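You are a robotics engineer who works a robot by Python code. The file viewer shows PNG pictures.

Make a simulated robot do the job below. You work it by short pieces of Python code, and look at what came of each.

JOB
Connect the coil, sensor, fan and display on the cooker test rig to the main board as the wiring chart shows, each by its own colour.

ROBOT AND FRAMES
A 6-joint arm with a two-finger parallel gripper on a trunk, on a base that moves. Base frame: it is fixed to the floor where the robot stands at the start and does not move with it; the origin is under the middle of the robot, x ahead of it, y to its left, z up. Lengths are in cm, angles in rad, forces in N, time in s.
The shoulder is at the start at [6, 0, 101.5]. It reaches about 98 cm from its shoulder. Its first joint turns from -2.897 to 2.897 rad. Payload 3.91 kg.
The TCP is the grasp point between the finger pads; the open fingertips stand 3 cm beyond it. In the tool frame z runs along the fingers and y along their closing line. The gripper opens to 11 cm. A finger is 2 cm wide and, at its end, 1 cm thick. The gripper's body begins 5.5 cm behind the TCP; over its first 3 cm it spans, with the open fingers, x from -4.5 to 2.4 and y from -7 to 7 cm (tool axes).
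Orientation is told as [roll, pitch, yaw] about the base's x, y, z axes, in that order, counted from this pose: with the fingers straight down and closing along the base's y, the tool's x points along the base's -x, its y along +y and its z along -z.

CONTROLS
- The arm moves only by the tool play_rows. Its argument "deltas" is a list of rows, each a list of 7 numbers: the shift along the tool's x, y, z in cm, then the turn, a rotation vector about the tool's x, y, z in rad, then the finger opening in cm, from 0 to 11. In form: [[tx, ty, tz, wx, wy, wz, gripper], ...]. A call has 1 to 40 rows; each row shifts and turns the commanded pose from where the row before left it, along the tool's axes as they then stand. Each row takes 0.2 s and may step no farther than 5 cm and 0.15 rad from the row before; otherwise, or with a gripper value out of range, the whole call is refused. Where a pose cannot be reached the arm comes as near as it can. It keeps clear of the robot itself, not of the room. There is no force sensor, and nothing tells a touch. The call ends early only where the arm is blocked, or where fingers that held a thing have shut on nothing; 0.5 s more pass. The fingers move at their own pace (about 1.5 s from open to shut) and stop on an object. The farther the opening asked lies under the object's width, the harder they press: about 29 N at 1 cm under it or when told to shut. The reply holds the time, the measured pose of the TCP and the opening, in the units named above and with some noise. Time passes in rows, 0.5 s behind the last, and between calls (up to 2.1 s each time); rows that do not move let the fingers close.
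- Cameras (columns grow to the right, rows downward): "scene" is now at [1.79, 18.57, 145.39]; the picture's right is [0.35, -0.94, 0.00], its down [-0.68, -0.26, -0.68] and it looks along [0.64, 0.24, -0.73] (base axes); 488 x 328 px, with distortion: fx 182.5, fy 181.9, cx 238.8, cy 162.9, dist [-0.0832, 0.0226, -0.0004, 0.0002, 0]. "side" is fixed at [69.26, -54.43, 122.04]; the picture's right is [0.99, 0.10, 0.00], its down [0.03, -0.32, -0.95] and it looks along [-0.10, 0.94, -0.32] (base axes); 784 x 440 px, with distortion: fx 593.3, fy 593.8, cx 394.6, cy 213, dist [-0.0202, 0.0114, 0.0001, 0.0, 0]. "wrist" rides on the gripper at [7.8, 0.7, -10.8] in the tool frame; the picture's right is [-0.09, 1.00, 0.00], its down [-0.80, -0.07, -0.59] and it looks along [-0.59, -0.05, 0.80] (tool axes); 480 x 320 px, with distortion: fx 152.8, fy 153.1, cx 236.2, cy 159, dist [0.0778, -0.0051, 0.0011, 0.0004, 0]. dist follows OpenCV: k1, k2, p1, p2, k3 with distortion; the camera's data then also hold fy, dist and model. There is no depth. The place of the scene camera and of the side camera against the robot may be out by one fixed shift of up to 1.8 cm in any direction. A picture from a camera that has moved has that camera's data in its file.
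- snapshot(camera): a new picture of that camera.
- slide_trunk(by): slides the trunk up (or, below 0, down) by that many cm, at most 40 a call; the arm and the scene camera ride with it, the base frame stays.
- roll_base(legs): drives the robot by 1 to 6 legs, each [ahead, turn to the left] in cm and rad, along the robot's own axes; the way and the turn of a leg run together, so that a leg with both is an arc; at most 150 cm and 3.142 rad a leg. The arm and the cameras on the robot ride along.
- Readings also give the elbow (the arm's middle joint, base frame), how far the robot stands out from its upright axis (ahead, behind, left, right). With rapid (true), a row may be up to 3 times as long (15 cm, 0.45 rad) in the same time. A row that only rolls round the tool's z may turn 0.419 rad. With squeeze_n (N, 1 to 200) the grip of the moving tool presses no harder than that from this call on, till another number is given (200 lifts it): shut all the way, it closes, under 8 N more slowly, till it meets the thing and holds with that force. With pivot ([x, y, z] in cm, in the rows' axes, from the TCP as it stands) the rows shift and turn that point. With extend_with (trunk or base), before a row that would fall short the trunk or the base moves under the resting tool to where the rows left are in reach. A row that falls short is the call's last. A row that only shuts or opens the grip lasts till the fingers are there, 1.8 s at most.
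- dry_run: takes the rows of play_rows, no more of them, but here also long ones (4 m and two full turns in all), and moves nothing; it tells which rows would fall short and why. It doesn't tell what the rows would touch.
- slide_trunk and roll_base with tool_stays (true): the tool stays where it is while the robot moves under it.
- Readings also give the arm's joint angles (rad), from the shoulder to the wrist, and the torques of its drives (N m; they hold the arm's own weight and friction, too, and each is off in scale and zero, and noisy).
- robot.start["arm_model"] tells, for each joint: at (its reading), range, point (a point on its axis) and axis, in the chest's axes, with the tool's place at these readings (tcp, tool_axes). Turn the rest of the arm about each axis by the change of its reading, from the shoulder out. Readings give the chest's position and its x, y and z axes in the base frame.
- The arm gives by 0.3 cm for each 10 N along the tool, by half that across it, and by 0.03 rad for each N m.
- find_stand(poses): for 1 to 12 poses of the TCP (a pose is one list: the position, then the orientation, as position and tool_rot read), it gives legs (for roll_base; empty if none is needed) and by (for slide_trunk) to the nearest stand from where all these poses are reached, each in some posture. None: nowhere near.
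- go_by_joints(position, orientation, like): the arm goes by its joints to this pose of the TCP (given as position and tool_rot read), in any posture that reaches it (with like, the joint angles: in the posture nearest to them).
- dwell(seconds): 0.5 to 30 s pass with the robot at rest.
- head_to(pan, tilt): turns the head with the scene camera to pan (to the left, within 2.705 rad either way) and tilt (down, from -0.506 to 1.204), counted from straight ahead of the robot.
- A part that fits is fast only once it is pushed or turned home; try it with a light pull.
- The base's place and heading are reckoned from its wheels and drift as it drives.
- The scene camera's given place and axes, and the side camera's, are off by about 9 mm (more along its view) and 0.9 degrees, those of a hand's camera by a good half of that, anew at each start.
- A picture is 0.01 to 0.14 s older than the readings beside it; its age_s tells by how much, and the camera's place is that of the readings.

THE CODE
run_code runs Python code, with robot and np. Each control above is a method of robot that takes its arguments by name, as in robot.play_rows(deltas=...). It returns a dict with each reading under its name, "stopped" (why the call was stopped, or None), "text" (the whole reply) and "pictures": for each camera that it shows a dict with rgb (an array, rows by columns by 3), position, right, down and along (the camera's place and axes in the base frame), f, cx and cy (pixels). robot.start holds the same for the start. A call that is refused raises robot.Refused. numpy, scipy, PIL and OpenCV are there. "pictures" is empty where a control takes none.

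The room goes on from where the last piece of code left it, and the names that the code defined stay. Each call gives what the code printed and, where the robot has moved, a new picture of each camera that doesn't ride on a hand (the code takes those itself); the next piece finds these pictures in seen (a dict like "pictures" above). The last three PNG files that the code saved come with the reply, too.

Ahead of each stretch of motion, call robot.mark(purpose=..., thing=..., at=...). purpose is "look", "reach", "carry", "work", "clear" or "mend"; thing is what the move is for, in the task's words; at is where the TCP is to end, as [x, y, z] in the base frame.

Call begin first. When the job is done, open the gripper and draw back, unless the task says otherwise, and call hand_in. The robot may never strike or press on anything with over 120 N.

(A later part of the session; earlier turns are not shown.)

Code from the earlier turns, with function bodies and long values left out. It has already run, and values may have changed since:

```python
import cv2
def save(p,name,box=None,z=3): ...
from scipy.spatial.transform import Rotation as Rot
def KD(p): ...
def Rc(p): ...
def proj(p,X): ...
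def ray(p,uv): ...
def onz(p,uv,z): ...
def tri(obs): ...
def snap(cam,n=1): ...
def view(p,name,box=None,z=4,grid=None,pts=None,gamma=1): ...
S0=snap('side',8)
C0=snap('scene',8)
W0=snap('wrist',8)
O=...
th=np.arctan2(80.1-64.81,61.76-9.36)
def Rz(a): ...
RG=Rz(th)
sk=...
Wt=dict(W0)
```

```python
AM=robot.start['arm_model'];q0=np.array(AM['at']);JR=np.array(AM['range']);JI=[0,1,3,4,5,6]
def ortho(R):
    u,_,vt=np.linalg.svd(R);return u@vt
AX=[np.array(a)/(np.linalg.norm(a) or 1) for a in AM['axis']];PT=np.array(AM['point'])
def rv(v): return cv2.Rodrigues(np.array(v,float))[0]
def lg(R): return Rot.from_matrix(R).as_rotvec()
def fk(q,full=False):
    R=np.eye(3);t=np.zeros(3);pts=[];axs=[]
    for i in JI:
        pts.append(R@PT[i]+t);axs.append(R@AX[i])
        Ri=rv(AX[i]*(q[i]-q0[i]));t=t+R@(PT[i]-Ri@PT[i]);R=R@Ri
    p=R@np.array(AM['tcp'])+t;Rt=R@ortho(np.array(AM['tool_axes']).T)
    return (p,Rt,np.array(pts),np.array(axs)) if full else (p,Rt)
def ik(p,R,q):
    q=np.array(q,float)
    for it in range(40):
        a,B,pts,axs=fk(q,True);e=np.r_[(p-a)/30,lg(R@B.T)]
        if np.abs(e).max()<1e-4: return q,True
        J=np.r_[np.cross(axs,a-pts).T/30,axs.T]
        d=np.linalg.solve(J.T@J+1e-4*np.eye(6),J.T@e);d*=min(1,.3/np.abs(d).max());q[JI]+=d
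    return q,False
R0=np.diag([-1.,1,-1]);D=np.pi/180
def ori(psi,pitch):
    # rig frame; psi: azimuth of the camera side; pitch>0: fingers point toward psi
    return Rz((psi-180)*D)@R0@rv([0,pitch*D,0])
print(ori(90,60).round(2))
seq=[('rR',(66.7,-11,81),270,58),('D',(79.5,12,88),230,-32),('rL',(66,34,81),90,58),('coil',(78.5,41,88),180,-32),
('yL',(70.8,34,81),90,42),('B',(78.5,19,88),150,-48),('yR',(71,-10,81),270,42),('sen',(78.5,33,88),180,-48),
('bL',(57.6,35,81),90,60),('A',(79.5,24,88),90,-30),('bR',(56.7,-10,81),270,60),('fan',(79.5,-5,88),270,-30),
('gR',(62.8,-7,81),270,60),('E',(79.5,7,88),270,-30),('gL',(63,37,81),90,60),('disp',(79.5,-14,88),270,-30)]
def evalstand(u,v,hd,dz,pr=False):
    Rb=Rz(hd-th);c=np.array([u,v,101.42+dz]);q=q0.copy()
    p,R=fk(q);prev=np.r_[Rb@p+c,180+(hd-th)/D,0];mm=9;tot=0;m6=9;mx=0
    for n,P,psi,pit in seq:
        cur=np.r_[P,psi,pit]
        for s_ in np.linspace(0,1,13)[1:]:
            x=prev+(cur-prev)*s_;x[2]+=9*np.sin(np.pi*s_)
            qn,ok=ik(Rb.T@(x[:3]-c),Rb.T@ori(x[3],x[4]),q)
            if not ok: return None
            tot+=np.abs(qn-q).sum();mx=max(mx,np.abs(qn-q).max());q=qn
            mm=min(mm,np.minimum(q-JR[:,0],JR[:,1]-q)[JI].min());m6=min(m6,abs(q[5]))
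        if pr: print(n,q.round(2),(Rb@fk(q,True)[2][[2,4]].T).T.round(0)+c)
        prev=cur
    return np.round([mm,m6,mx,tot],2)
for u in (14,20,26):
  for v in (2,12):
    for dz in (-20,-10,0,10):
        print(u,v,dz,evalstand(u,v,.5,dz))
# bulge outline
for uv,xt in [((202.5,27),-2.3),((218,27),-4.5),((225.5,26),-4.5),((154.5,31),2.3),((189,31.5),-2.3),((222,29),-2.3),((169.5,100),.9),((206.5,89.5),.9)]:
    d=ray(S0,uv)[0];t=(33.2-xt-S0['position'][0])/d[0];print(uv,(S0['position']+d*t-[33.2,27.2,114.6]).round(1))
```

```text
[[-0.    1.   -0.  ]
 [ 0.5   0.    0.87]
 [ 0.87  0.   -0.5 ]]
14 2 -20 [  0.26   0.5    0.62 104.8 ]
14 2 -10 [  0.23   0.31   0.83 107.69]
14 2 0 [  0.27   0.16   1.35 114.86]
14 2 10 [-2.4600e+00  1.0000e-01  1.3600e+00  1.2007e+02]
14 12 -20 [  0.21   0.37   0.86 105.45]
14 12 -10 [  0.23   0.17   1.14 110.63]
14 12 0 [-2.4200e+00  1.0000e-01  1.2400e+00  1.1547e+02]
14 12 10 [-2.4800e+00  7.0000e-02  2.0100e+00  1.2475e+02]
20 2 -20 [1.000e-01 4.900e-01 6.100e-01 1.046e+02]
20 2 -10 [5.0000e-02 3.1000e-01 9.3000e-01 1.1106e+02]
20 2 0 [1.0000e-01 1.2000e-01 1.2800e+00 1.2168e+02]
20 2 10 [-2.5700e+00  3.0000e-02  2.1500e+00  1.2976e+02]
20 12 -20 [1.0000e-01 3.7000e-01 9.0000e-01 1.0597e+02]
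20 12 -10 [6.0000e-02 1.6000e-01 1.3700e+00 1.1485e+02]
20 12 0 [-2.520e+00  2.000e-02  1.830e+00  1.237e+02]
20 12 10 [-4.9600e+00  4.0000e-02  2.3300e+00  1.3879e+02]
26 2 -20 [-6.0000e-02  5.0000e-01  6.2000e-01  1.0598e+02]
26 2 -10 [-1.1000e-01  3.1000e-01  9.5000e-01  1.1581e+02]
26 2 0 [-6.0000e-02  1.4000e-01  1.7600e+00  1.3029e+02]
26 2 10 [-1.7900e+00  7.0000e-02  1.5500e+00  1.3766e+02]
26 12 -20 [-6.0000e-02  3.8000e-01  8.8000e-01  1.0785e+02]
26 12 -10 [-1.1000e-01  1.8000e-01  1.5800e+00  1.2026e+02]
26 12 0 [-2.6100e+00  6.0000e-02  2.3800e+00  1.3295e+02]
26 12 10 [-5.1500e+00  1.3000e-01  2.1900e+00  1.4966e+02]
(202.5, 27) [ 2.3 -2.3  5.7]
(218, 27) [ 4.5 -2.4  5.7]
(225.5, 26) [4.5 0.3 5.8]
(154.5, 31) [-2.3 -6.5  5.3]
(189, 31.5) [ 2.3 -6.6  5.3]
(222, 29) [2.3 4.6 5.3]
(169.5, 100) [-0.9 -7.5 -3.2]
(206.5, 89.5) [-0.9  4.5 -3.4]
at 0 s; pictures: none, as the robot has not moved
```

```python
np.set_printoptions(suppress=True,linewidth=160)
for L,t in [(16,.284),(18,.284),(20,.284),(18,.4)]:
    ch=L*np.sin(t/2)/(t/2);P=np.array([ch*np.cos(t/2),ch*np.sin(t/2),0])@RG
    for dz in (-18,-22,-26): print(L,t,P.round(1),dz,evalstand(P[0],P[1],t,dz))
print(evalstand(16.8,-2.4,.284,-22,True))
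# wall
for uv in [(187,300),(209,196)]: print((onz(C0,uv,0)@RG).round(1))
for uv in [(293.5,0),(301.5,94)]: print((onz(W0,uv,0)@RG).round(1))
print((tri([(S0,(622.5,98.5)),(C0,(221.5,72.7))])[0]@RG).round(1),(onz(S0,(542.5,228.5),79.2)@RG).round(1))
```

```text
16 0.284 [15.8 -2.3  0. ] -18 [  0.23   0.52   0.54 104.91]
16 0.284 [15.8 -2.3  0. ] -22 [  0.21   0.6    0.5  105.39]
16 0.284 [15.8 -2.3  0. ] -26 [  0.04   0.69   0.46 108.13]
18 0.284 [17.8 -2.5  0. ] -18 [  0.18   0.52   0.55 104.78]
18 0.284 [17.8 -2.5  0. ] -22 [  0.21   0.6    0.5  104.7 ]
18 0.284 [17.8 -2.5  0. ] -26 [  0.16   0.69   0.46 106.02]
20 0.284 [19.7 -2.8  0. ] -18 [  0.12   0.53   0.56 104.9 ]
20 0.284 [19.7 -2.8  0. ] -22 [  0.16   0.61   0.5  104.35]
20 0.284 [19.7 -2.8  0. ] -26 [  0.16   0.69   0.46 105.04]
18 0.4 [17.8 -1.5  0. ] -18 [  0.16   0.5    0.57 104.77]
18 0.4 [17.8 -1.5  0. ] -22 [  0.19   0.58   0.52 104.43]
18 0.4 [17.8 -1.5  0. ] -26 [  0.17   0.67   0.48 105.39]
rR [-0.2   0.33  0.    2.05 -1.04  1.3  -0.78] [[ 38.8    0.6  116.42]
 [ 66.8    6.6   91.42]]
D [-0.12  0.28  0.    1.7   0.53  0.8  -1.06] [[ 37.8   -0.4  116.42]
 [ 72.8    3.6  105.42]]
rL [-0.41  0.38  0.    1.97  1.4   0.91  0.97] [[ 39.8    4.6  115.42]
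 [ 65.8   16.6   91.42]]
coil [-0.77  0.6   0.    1.21 -0.47  0.96  0.97] [[ 40.8   15.6  110.42]
 [ 67.8   40.6  105.42]]
yL [-0.44  0.44  0.    1.73  0.93  0.86  1.42] [[ 40.8    6.6  114.42]
 [ 70.8   20.6   96.42]]
B [-0.6   0.34  0.    1.72 -0.99  0.93  1.69] [[ 36.8    7.6  115.42]
 [ 65.8   26.6  101.42]]
yR [-0.13  0.34  0.    1.89 -0.8   1.17 -1.02] [[ 39.8   -0.4  115.42]
 [ 70.8    3.6   96.42]]
sen [-0.72  0.4   0.    1.64 -0.95  0.64  1.37] [[ 36.8    9.6  114.42]
 [ 62.8   32.6  101.42]]
bL [-0.51  0.25  0.    2.2   1.58  0.85  0.83] [[ 34.8    4.6  117.42]
 [ 57.8   17.6   91.42]]
A [-0.57  0.76  0.    0.91 -0.44  1.75  2.13] [[ 47.8   13.6  105.42]
 [ 79.8   34.6  105.42]]
bR [-0.29  0.16  0.    2.33 -1.03  1.32 -0.64] [[ 32.8    0.6  118.42]
 [ 56.8    7.6   91.42]]
fan [ 0.22  0.48  0.    1.4   0.52  1.42 -1.91] [[ 43.8   -7.4  113.42]
 [ 79.8  -15.4  105.42]]
gR [-0.32  0.29  0.    2.14 -1.    1.37 -0.69] [[ 36.8    2.6  116.42]
 [ 62.8   10.6   91.42]]
E [ 0.01  0.44  0.    1.46  0.55  1.3  -1.75] [[ 42.8   -2.4  114.42]
 [ 79.8   -3.4  105.42]]
gL [-0.49  0.36  0.    2.03  1.51  0.87  0.91] [[ 37.8    5.6  115.42]
 [ 62.8   19.6   91.42]]
disp [ 0.37  0.55  0.    1.28  0.49  1.52 -2.02] [[ 44.8  -11.4  111.42]
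 [ 79.8  -24.4  105.42]]
[  0.21   0.6    0.5  104.99]
[[16.4 52.3  0. ]]
[[98.2 52.4  0. ]]
[[28.4 54.9 -0. ]]
[[79.5 54.3  0. ]]
[116.6  35.9 105.6] [[102.9  37.5  79.2]]
at 0 s; pictures: none, as the robot has not moved
```

```python
LOG=[]
def Rof(r): return Rot.from_euler('xyz',r['tool_rot']).as_matrix()@R0
def rec(name,r,n=6):
    e=dict(name=name,r={k:v for k,v in r.items() if k!='pictures'},W=snap('wrist',n),S=snap('side',n),C=snap('scene',n));LOG.append(e);return e
LOG.append(dict(name='start',r={k:v for k,v in robot.start.items() if k!='pictures'},W=W0,S=S0,C=C0))
end=Rz(.284)@np.array([33.2,27.2,0])+[17.8,2.5,93.6]
robot.mark(purpose='reach',thing='leads at the cooker test rig',at=end.round(1).tolist())
r=robot.roll_base(legs=[[18,.284]]);print(r['text'])
r=robot.head_to(pan=0.0,tilt=0.78);print(r['text'])
e=rec('rolled',r)
r=robot.slide_trunk(by=-21);print(r['text'])
e=rec('low',r)
view(LOG[1]['W'],'a.png',None,3);view(e['W'],'b.png',None,3);view(e['C'],'c.png',None,3)
```

```text
time: 2.2
position: [41.5, 37.54, 114.6]
tool_rot: [-0.001, -0.001, 0.304]
opening: 11.04
joint angles: [-0.785, -0.047, 0.0, 1.897, 0.0, 1.293, 0.785]
joint torques: [-0.35, -8.93, -0.34, -9.49, -0.09, 0.02, 0.06]
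elbow: [24.48, 5.15, 141.73]
trunk travel left (down, up): [-44.0, 17.0]
robot x, y, heading: [17.52, 1.78, 0.301]
stands out: [38.7, 26.0, 34.2, 26.3]
chest position: [17.9, 1.69, 101.49]
chest axes: [[0.9544, 0.2985, 0.0003], [-0.2985, 0.9544, 0.0], [-0.0003, -0.0001, 1.0]]
head pan, tilt: [0.361, 0.817]
time: 3.5
position: [41.52, 37.56, 114.59]
tool_rot: [-0.001, -0.001, 0.304]
opening: 11.04
joint angles: [-0.785, -0.047, 0.0, 1.897, 0.0, 1.293, 0.785]
joint torques: [-0.31, -9.27, 0.43, -9.09, 0.07, 0.1, 0.03]
elbow: [24.48, 5.15, 141.73]
trunk travel left (down, up): [-44.0, 17.0]
robot x, y, heading: [17.52, 1.78, 0.301]
stands out: [38.7, 26.0, 34.2, 26.3]
chest position: [17.93, 1.7, 101.49]
chest axes: [[0.9544, 0.2984, 0.0], [-0.2984, 0.9544, 0.0], [0.0, 0.0001, 1.0]]
head pan, tilt: [0.002, 0.78]
time: 6.4
position: [41.45, 37.55, 93.7]
tool_rot: [-0.001, -0.001, 0.304]
opening: 11.04
joint angles: [-0.785, -0.047, 0.0, 1.892, 0.0, 1.297, 0.785]
joint torques: [0.32, -8.25, 0.28, -8.94, 0.03, 0.0, 0.06]
elbow: [24.48, 5.28, 120.61]
trunk travel left (down, up): [-23.0, 38.0]
robot x, y, heading: [17.51, 1.78, 0.301]
stands out: [38.7, 26.0, 34.3, 26.3]
chest position: [17.8, 1.7, 80.39]
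chest axes: [[0.9544, 0.2984, 0.0], [-0.2984, 0.9544, -0.0001], [0.0, 0.0001, 1.0]]
head pan, tilt: [0.002, 0.78]
at 6 s; pictures: scene, side, a.png, b.png, c.png
```

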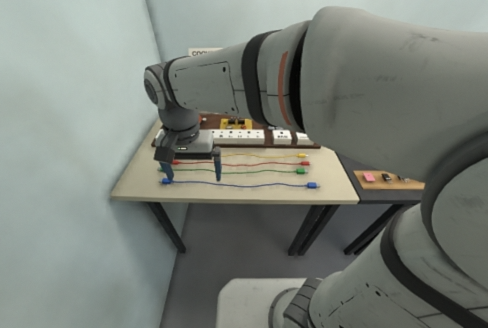

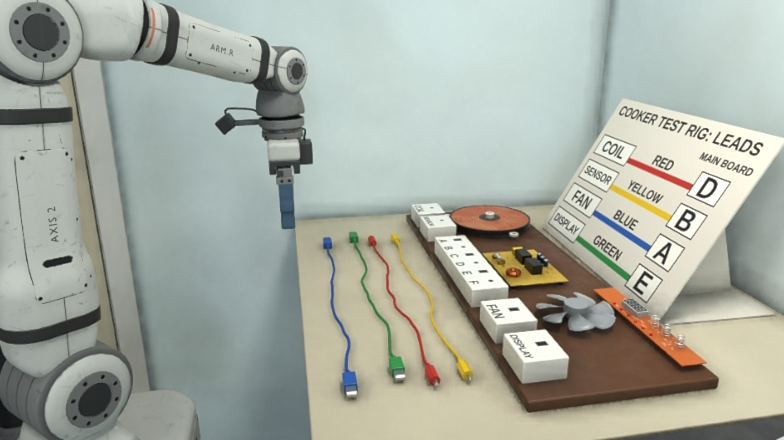

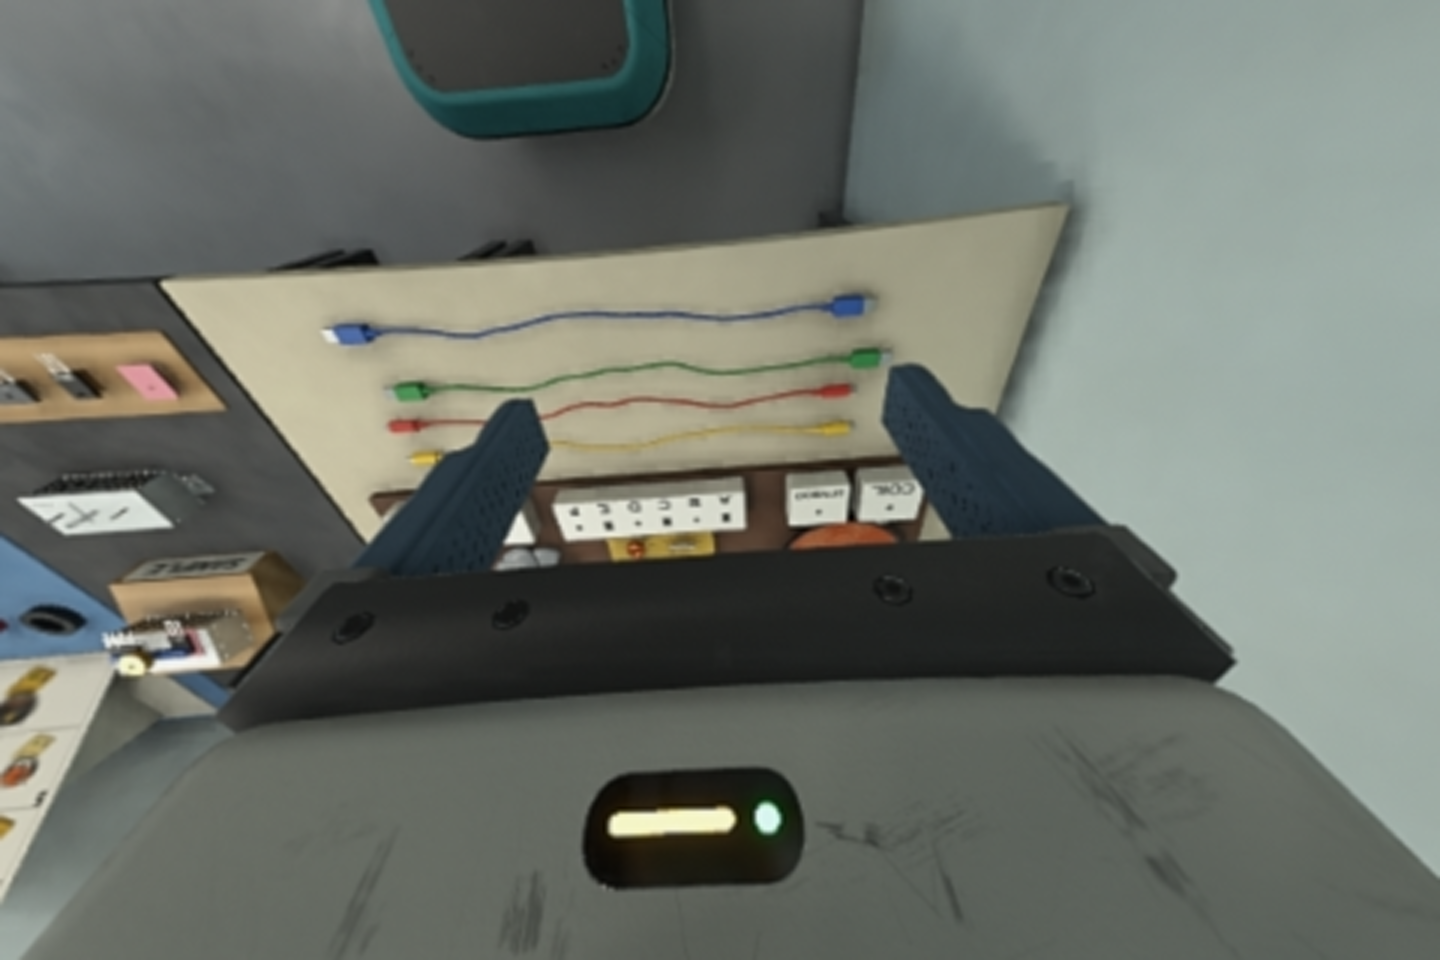

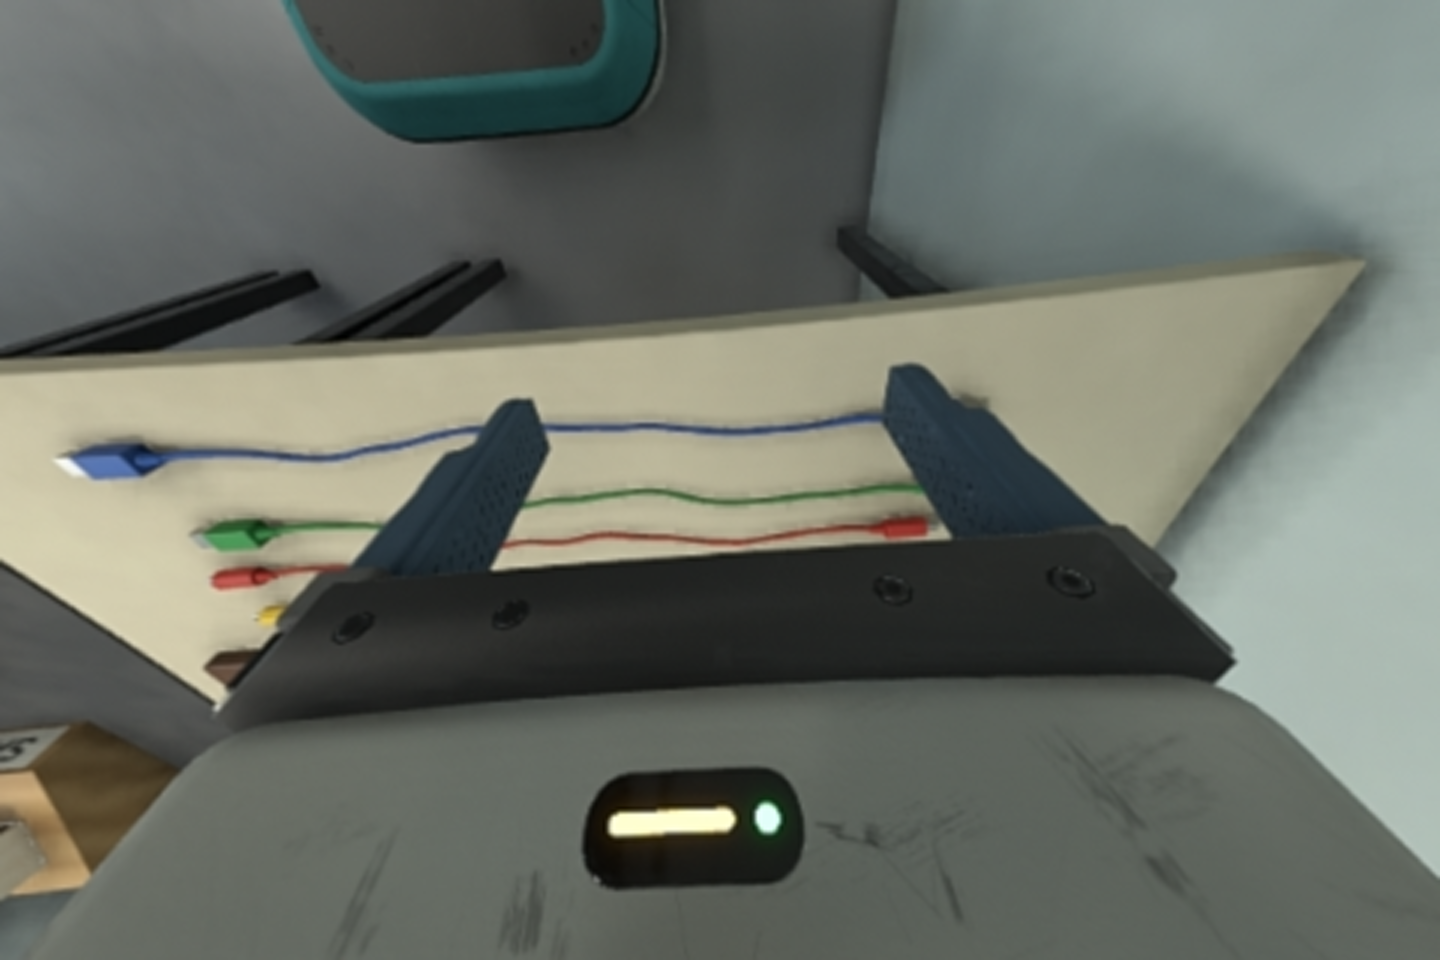

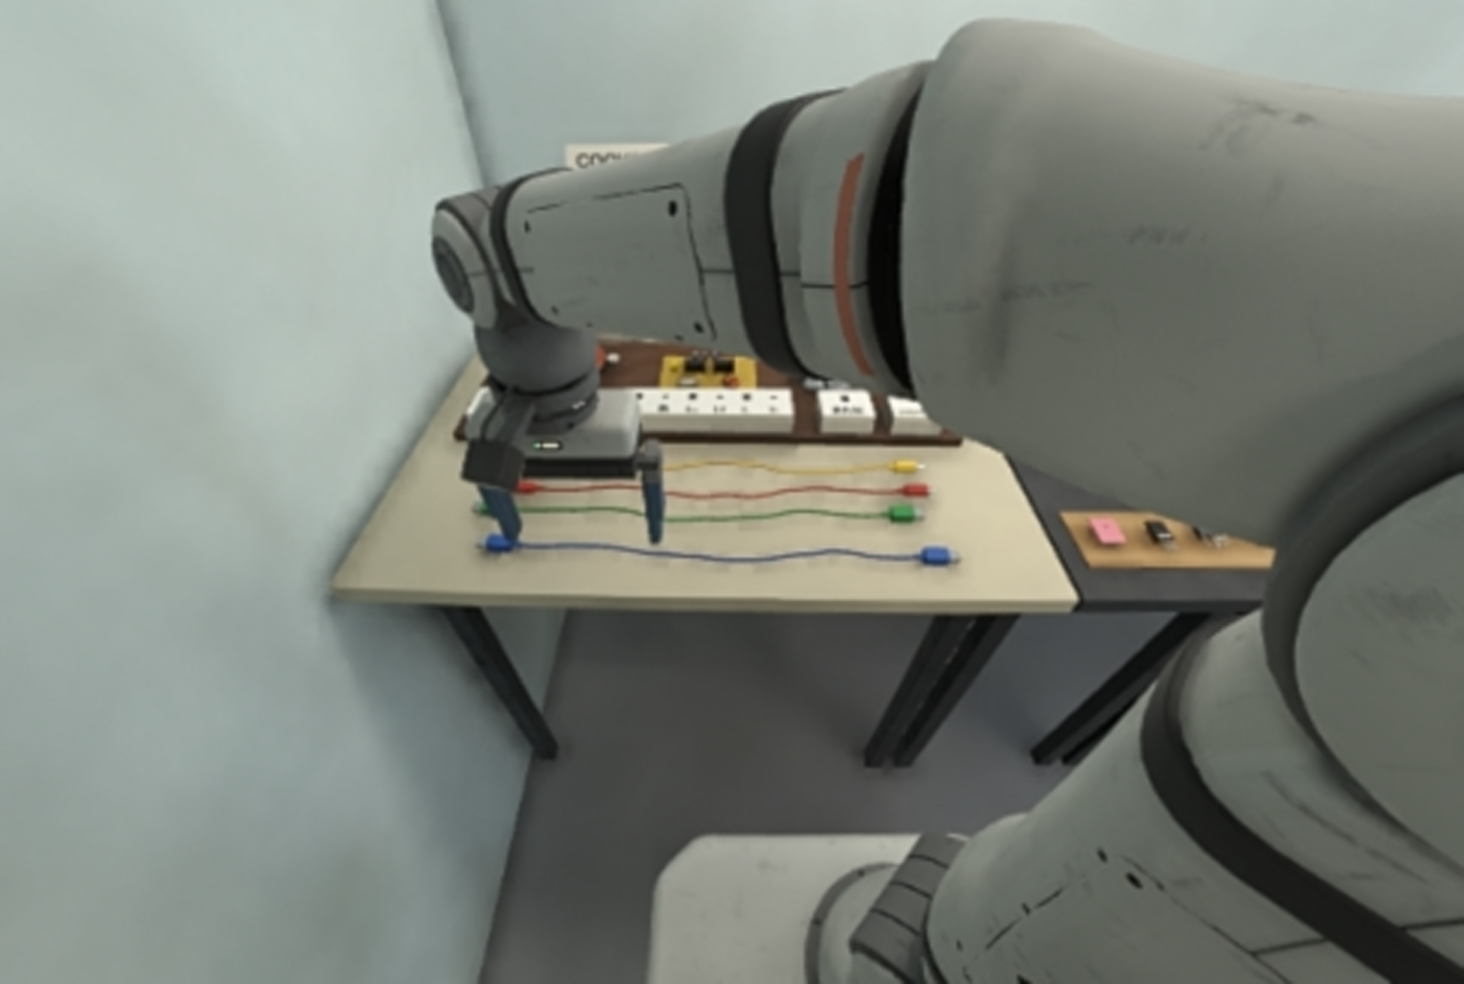

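```python
for e in LOG:
    r=e['r'];R=Rof(r);p=np.array(r['position']);W=e['W']
    a,B=fk(r['joint angles']);Cx=ortho(np.array(r['chest axes']).T)
    print(e['name'],'cam in tool',((W['position']-p)@R).round(2),(R.T@Rc(W)).T.round(4).tolist(),'fk-read',(Cx@a+r['chest position']-p).round(2),lg(Cx@B@R.T).round(4))
e=LOG[2];R=Rof(e['r']);p=np.array(e['r']['position'])
pts=np.array([[1,-6.5,3],[-1,-6.5,3],[2.3,-6.1,-5.5],[-2.3,-6.1,-5.5],[7.8,.7,-10.8],[-4.5,-1.4,-5.9],[0,0,-20.5]])@R.T+p
view(e['S'],'a.png',(200,35,340,240),6,10,proj(e['S'],pts))
for uv in [(215,124),(224,135),(236,126),(227,113),(224,109),(312.5,163),(311,138),(255,110),(305,110),(260,135)]:
    d=ray(e['S'],uv)[0]@R;o=(e['S']['position']-p)@R;print(uv,(o-d*o[1]/d[1]).round(1))
x=robot.snapshot(camera='wrist');print(x.keys())
print(robot.dry_run(deltas=[[0,0,0,0,0,0,11]]))
```

```text
start cam in tool [  7.58   0.46 -10.69] [[-0.0876, 0.9962, 0.0012], [-0.8002, -0.0697, -0.5957], [-0.5933, -0.0531, 0.8032]] fk-read [-0.   -0.2  -0.19] [-0.001  -0.0001 -0.0001]
rolled cam in tool [  7.76   0.59 -10.86] [[-0.0885, 0.9961, -0.0003], [-0.802, -0.0714, -0.5931], [-0.5908, -0.0522, 0.8051]] fk-read [ 0.    0.   -0.01] [-0.0006  0.0018 -0.0011]
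low cam in tool [  7.64   0.65 -10.69] [[-0.0894, 0.996, 0.0001], [-0.8023, -0.072, -0.5925], [-0.5902, -0.0531, 0.8055]] fk-read [-0.04  0.06 -0.04] [ 0.0002  0.0013 -0.0011]
(215, 124) [ 10.    0.  -11.9]
(224, 135) [  8.8   0.  -10.1]
(236, 126) [  6.8   0.  -11.4]
(227, 113) [  8.    0.  -13.5]
(224, 109) [  8.4   0.  -14.2]
(312.5, 163) [-4.9  0.  -4.8]
(311, 138) [-4.9  0.  -9. ]
(255, 110) [  3.7   0.  -13.9]
(305, 110) [ -4.1   0.  -13.6]
(260, 135) [ 3.2  0.  -9.9]
dict_keys(['stopped', 'text', 'taken', 'pictures'])
{'stopped': None, 'text': 'every row is in reach', 'every row is in reach': '', 'pictures': {}}
at 6 s; pictures: scene, side, a.png
```

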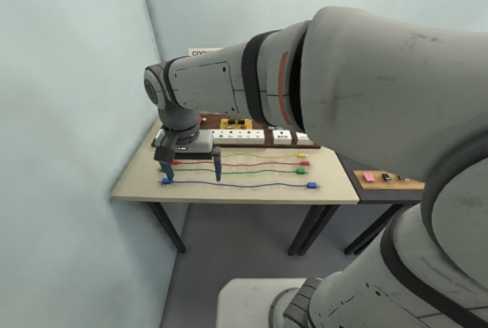

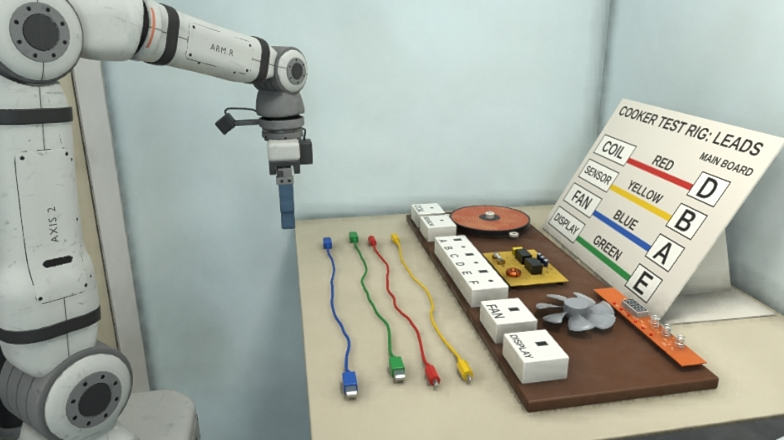

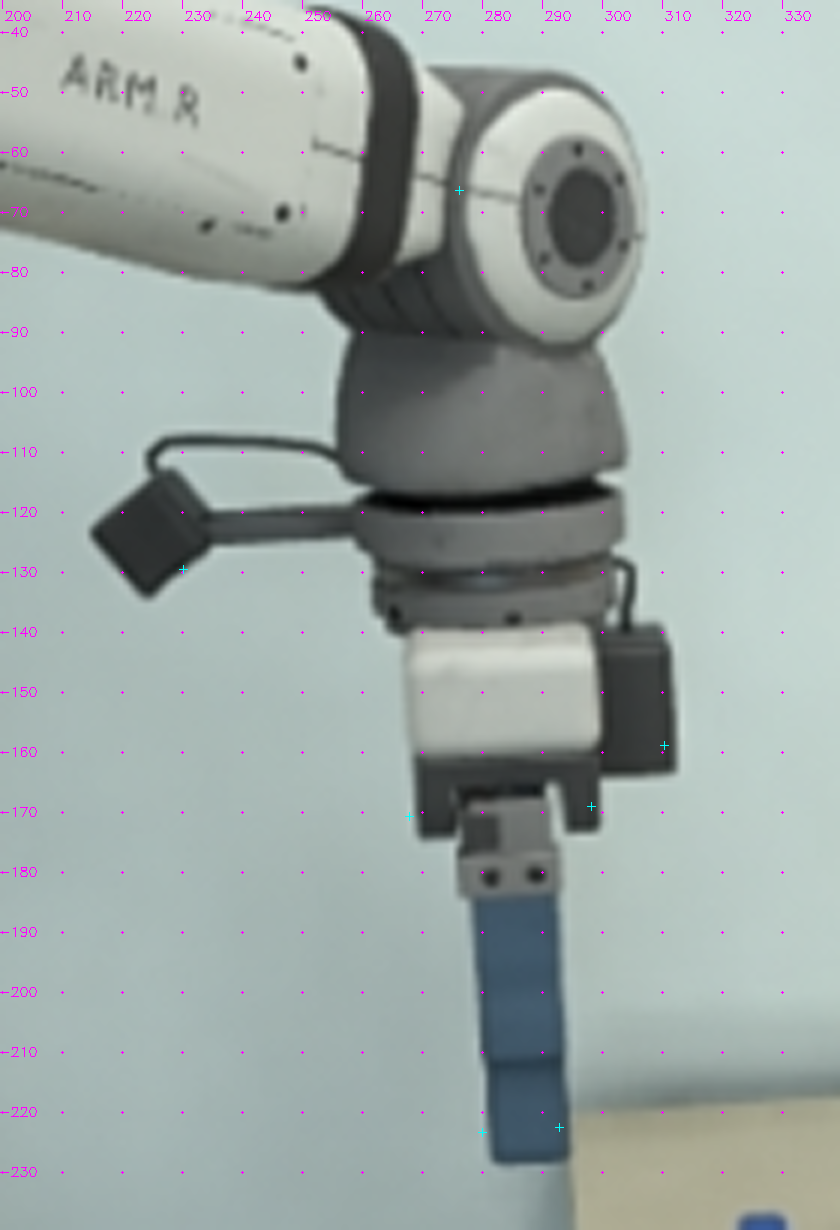

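```python
from scipy.interpolate import PchipInterpolator, CubicSpline
CAMp=np.array([7.8,.7,-10.8]);CAMR=ortho(np.mean([Rof(e['r']).T@Rc(e['W']) for e in LOG],0))
def toolcam(W):
    R=Rc(W)@CAMR.T;return RG.T@(W['position']-R@CAMp),RG.T@R
def ori3(psi,pitch,roll=0): return Rz((psi-180)*D)@R0@rv([roll*D,0,0])@rv([0,pitch*D,0])
def ang3(R,near=180):
    z=Rot.from_matrix(R0.T@R).as_euler('ZXY')/D
    psi=180-z[0];psi+=360*np.round((near-psi)/360);return np.array([psi,z[2],z[1]])
assert np.allclose(ang3(ori3(250,33,4)),[250,33,4])
p,R=toolcam(LOG[2]['W']);CMD=dict(x=np.r_[p,ang3(R)],g=11.);print(CMD)
def plan(way,g=None,v=3.5,w=.135,nmin=3,gdelay=0):
    X=np.array([CMD['x']]+[np.r_[x,np.zeros(6-len(x))] for x in way],float)
    seg=[max(np.linalg.norm(b[:3]-a[:3])/v,np.linalg.norm(b[3:]-a[3:])*D/w,1e-3)**.75 for a,b in zip(X,X[1:])]
    f=PchipInterpolator(np.r_[0,np.cumsum(seg)],X);s=np.linspace(0,sum(seg),600);Y=f(s);dY=np.diff(Y,axis=0)
    c=np.r_[0,np.cumsum(np.maximum(np.linalg.norm(dY[:,:3],axis=1)/v,np.linalg.norm(dY[:,3:],axis=1)*D/w)+1e-9)]
    n=max(nmin,int(np.ceil(c[-1])))
    while True:
        k=np.arange(n);wt=np.minimum(1,np.minimum(k+1,n-k)/2.5)
        if wt.sum()>=c[-1]: break
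        n+=1
    P=f(np.interp(np.cumsum(wt)/wt.sum()*c[-1],c,s))
    rows=[];a=X[0];g=CMD['g'] if g is None else g
    for i,b in enumerate(P):
        Ra=ori3(*a[3:]);rows.append(np.r_[Ra.T@(b[:3]-a[:3]),lg(Ra.T@ori3(*b[3:])),g if i>=gdelay else CMD['g']].tolist());a=b
    return rows,P
def go(way,g=None,name=None,n=6,kw={},**k):
    rows,P=plan(way,g,**k)
    for i in range(0,len(rows),40):
        d=robot.dry_run(deltas=rows[i:i+40])
        if 'every row is in reach' not in d['text']: print('DRY',d['text']);return
        r=robot.play_rows(deltas=rows[i:i+40],**kw)
        if r['stopped']: print('STOPPED',r['text']);break
    CMD['x']=P[-1].copy();CMD['g']=rows[-1][6]
    return after(r,name,n,len(rows))
def after(r,name,n=6,nr=0):
    e=rec(name,r,n);e['cmd']=CMD['x'].copy();p,R=toolcam(e['W'])
    print(len(LOG)-1,name,'rows',nr,'t',r['time'],'cmd',CMD['x'].round(2),'| cam-cmd',(p-CMD['x'][:3]).round(2),(ang3(R,CMD['x'][3])-CMD['x'][3:]).round(2),'| read-cmd',(RG.T@r['position']-CMD['x'][:3]).round(2),'open',r['opening'])
    print('   q',r['joint angles'],'tau',r['joint torques'],'trunk',r['trunk travel left (down, up)'])
    return e
def mark(pu,th_,at): robot.mark(purpose=pu,thing=th_,at=(RG@np.array(at[:3],float)).round(1).tolist())
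mark('reach','red lead, right plug',[66.7,-10,81])
e=go([[61,15,92,262,42]],g=3.4,name='way1')
e=go([[66.7,-9,86,270,58]],name='pre rR')
view(LOG[3]['W'],'a.png',None,3);view(e['W'],'b.png',None,3)
```

```text
{'x': array([ 50.45094386,  24.38585439,  93.57663387, 181.0975945 ,   0.02807773,   0.03705383]), 'g': 11.0}
3 way1 rows 14 t 9.7 cmd [ 61.  15.  92. 262.  42.   0.] | cam-cmd [-0.22  0.03  0.  ] [-0.08 -0.06 -0.05] | read-cmd [-0.09 -0.01  0.01] open 3.36
   q [-0.665, 0.283, 0.0, 1.676, -0.48, 1.747, -0.693] tau [-0.32, -14.49, 0.34, -8.33, -0.47, 0.63, 0.06] trunk [-23.0, 38.0]
4 pre rR rows 9 t 11.8 cmd [ 66.7  -9.   86.  270.   58.    0. ] | cam-cmd [-0.08  0.06 -0.4 ] [ 0.   -0.26 -0.06] | read-cmd [-0.11  0.05 -0.16] open 3.36
   q [-0.25, 0.262, 0.0, 2.023, -0.979, 1.391, -0.834] tau [-0.66, -13.77, -0.02, -7.42, -0.74, 0.64, 0.06] trunk [-23.0, 38.0]
at 12 s; pictures: scene, side, a.png, b.png
```

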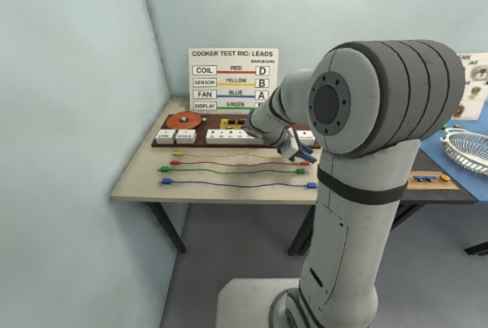

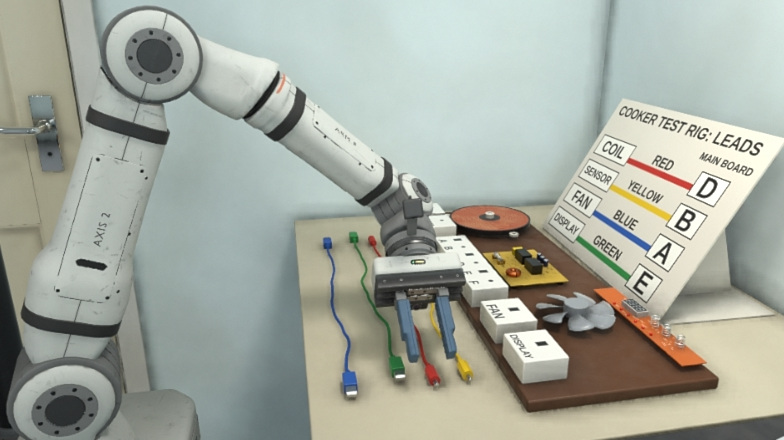

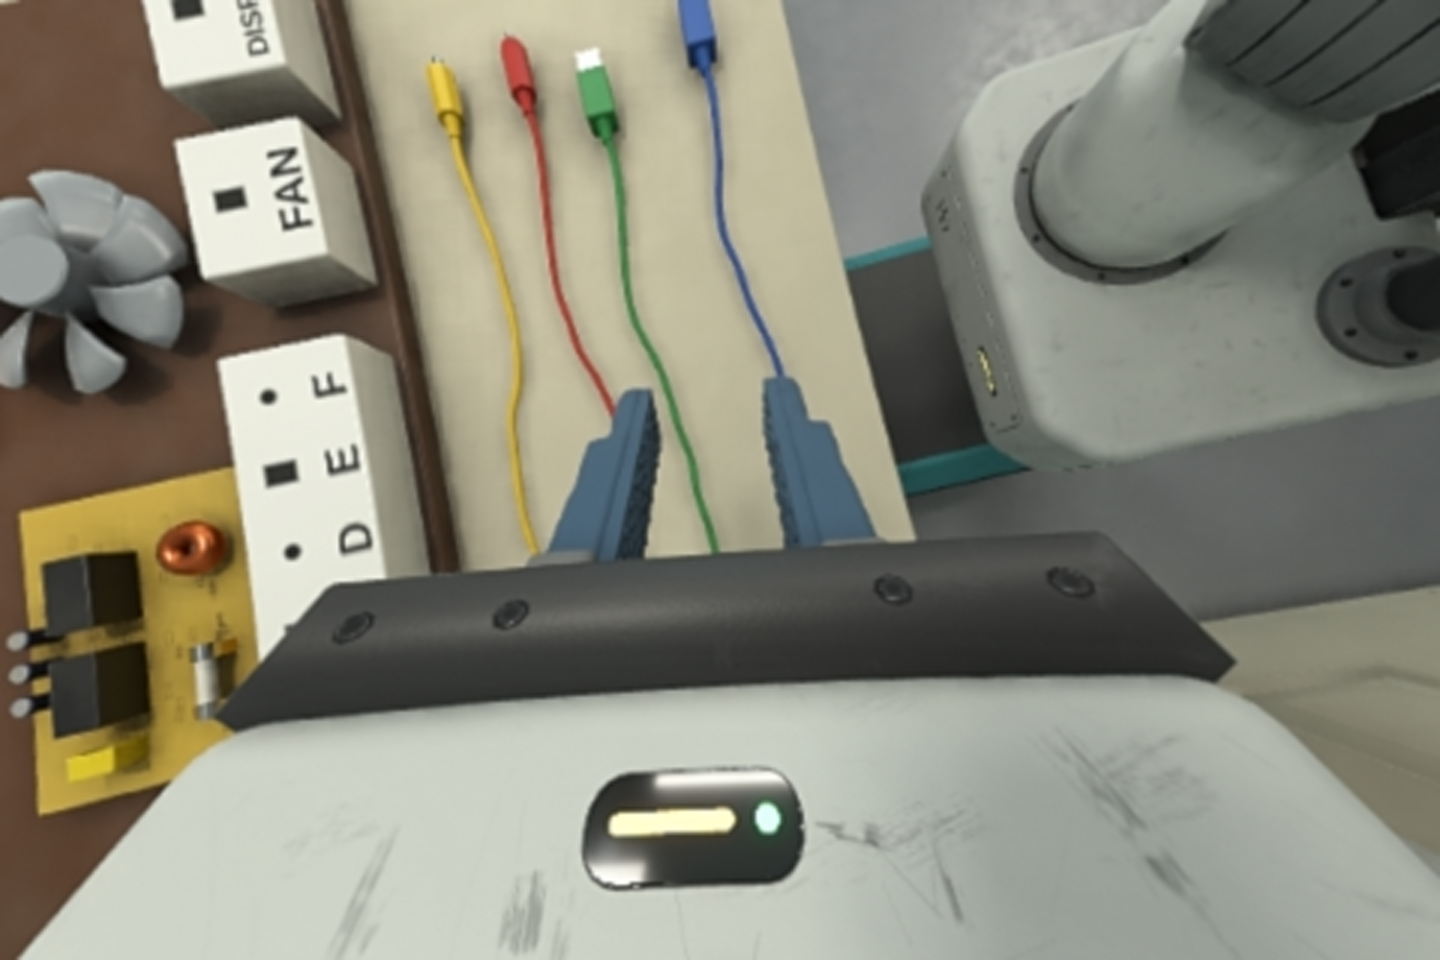

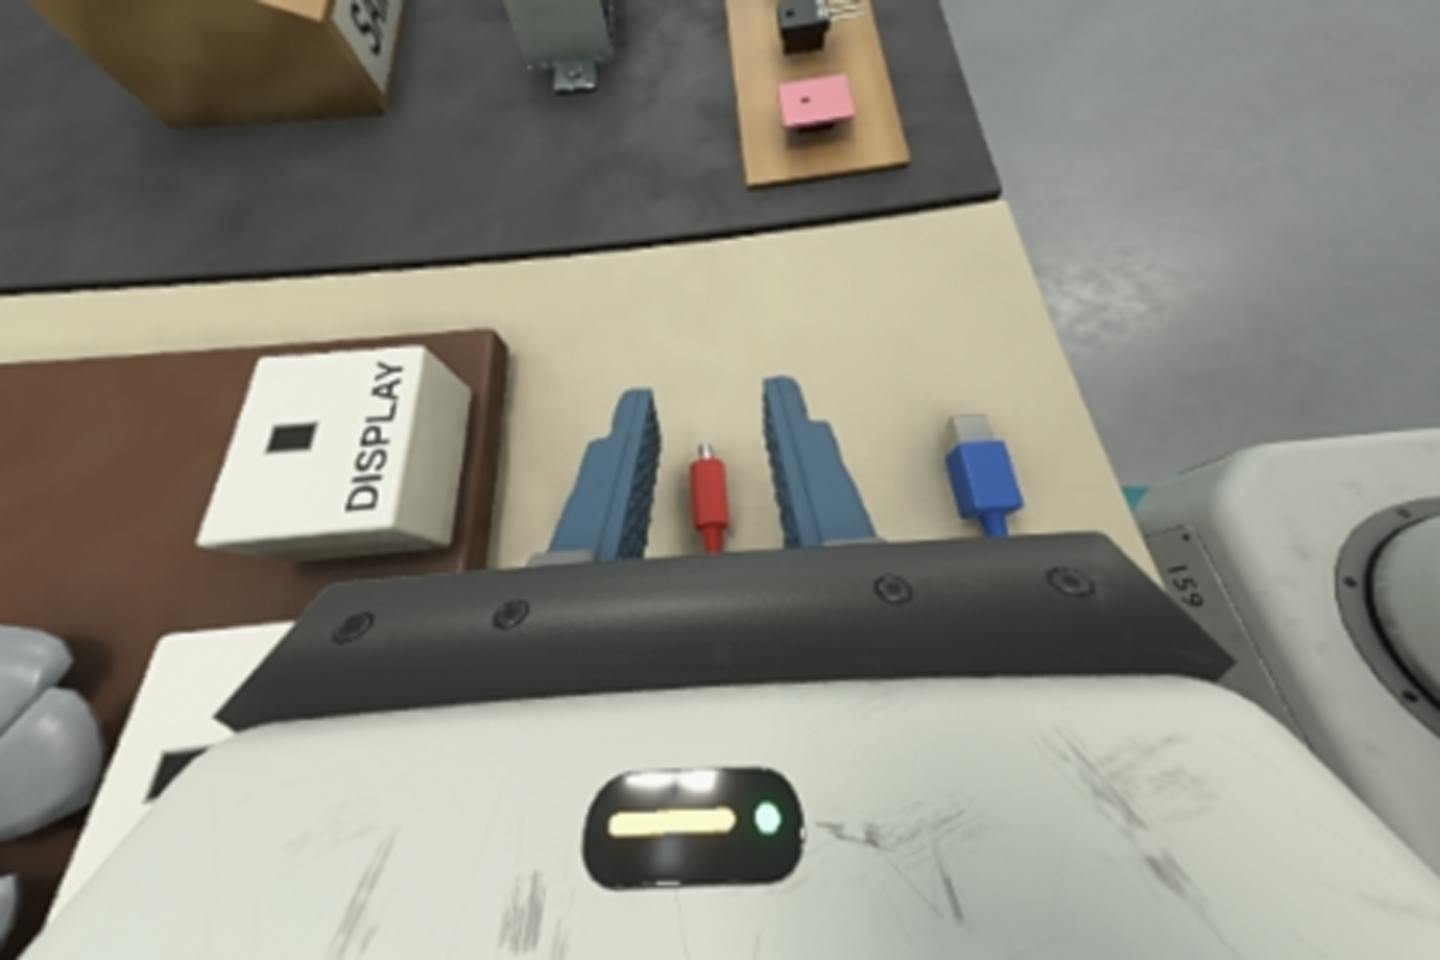

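```python
def chest():
    L=[e['r'] for e in LOG[2:]]
    return np.mean([r['chest position'] for r in L],0),ortho(np.mean([r['chest axes'] for r in L],0).T)
def toolfk(r):
    c,Cx=chest();a,B=fk(r['joint angles']);dz=-23.-r['trunk travel left (down, up)'][0]
    return RG.T@(Cx@a+c+[0,0,dz]),RG.T@Cx@B
for e in LOG[1:]:
    p,R=toolfk(e['r']);pc,Rc_=toolcam(e['W'])
    print(e['name'],p.round(2),ang3(R).round(2),'read',(RG.T@e['r']['position']-p).round(2),(ang3(RG.T@Rof(e['r']))-ang3(R)).round(2),'cam',(pc-p).round(2),(ang3(Rc_)-ang3(R)).round(2),e['r']['chest position'],e['C']['position'],e['S']['position'])
view(LOG[4]['W'],'a.png',(170,110,350,195),8,10)
view(LOG[4]['W'],'b.png',(40,100,180,280),6,10,gamma=.7)
view(LOG[4]['S'],'c.png',(360,240,500,400),7,10)
```

```text
rolled [ 50.26  24.46 114.49] [181.09   0.06   0.06] read [ 0.11 -0.04  0.1 ] [ 0.06 -0.12 -0.  ] cam [ 0.14 -0.14  0.16] [ 0.06 -0.07 -0.04] [17.93, 1.7, 101.49] [ 15.99  16.83 145.78] [ 69.27 -54.43 122.04]
low [50.3  24.5  93.67] [181.09   0.02   0.02] read [ 0.01 -0.07  0.03] [ 0.06 -0.08  0.04] cam [ 0.15 -0.12 -0.09] [0.01 0.01 0.02] [17.8, 1.7, 80.39] [ 15.99  16.83 124.72] [ 69.27 -54.43 122.04]
way1 [60.75 15.04 92.06] [261.96  42.11  -0.06] read [ 0.16 -0.06 -0.05] [-0.02 -0.23 -0.06] cam [ 0.03 -0.01 -0.05] [-0.04 -0.17  0.01] [17.81, 1.71, 80.41] [ 16.01  16.84 124.74] [ 69.27 -54.43 122.04]
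pre rR [66.43 -8.79 85.79] [270.06  57.88  -0.  ] read [ 0.16 -0.16  0.05] [-0.15 -0.12  0.  ] cam [ 0.2  -0.15 -0.19] [-0.05 -0.13 -0.06] [17.81, 1.7, 80.41] [ 16.01  16.83 124.75] [ 69.27 -54.43 122.04]
at 12 s; pictures: a.png, b.png, c.png
```

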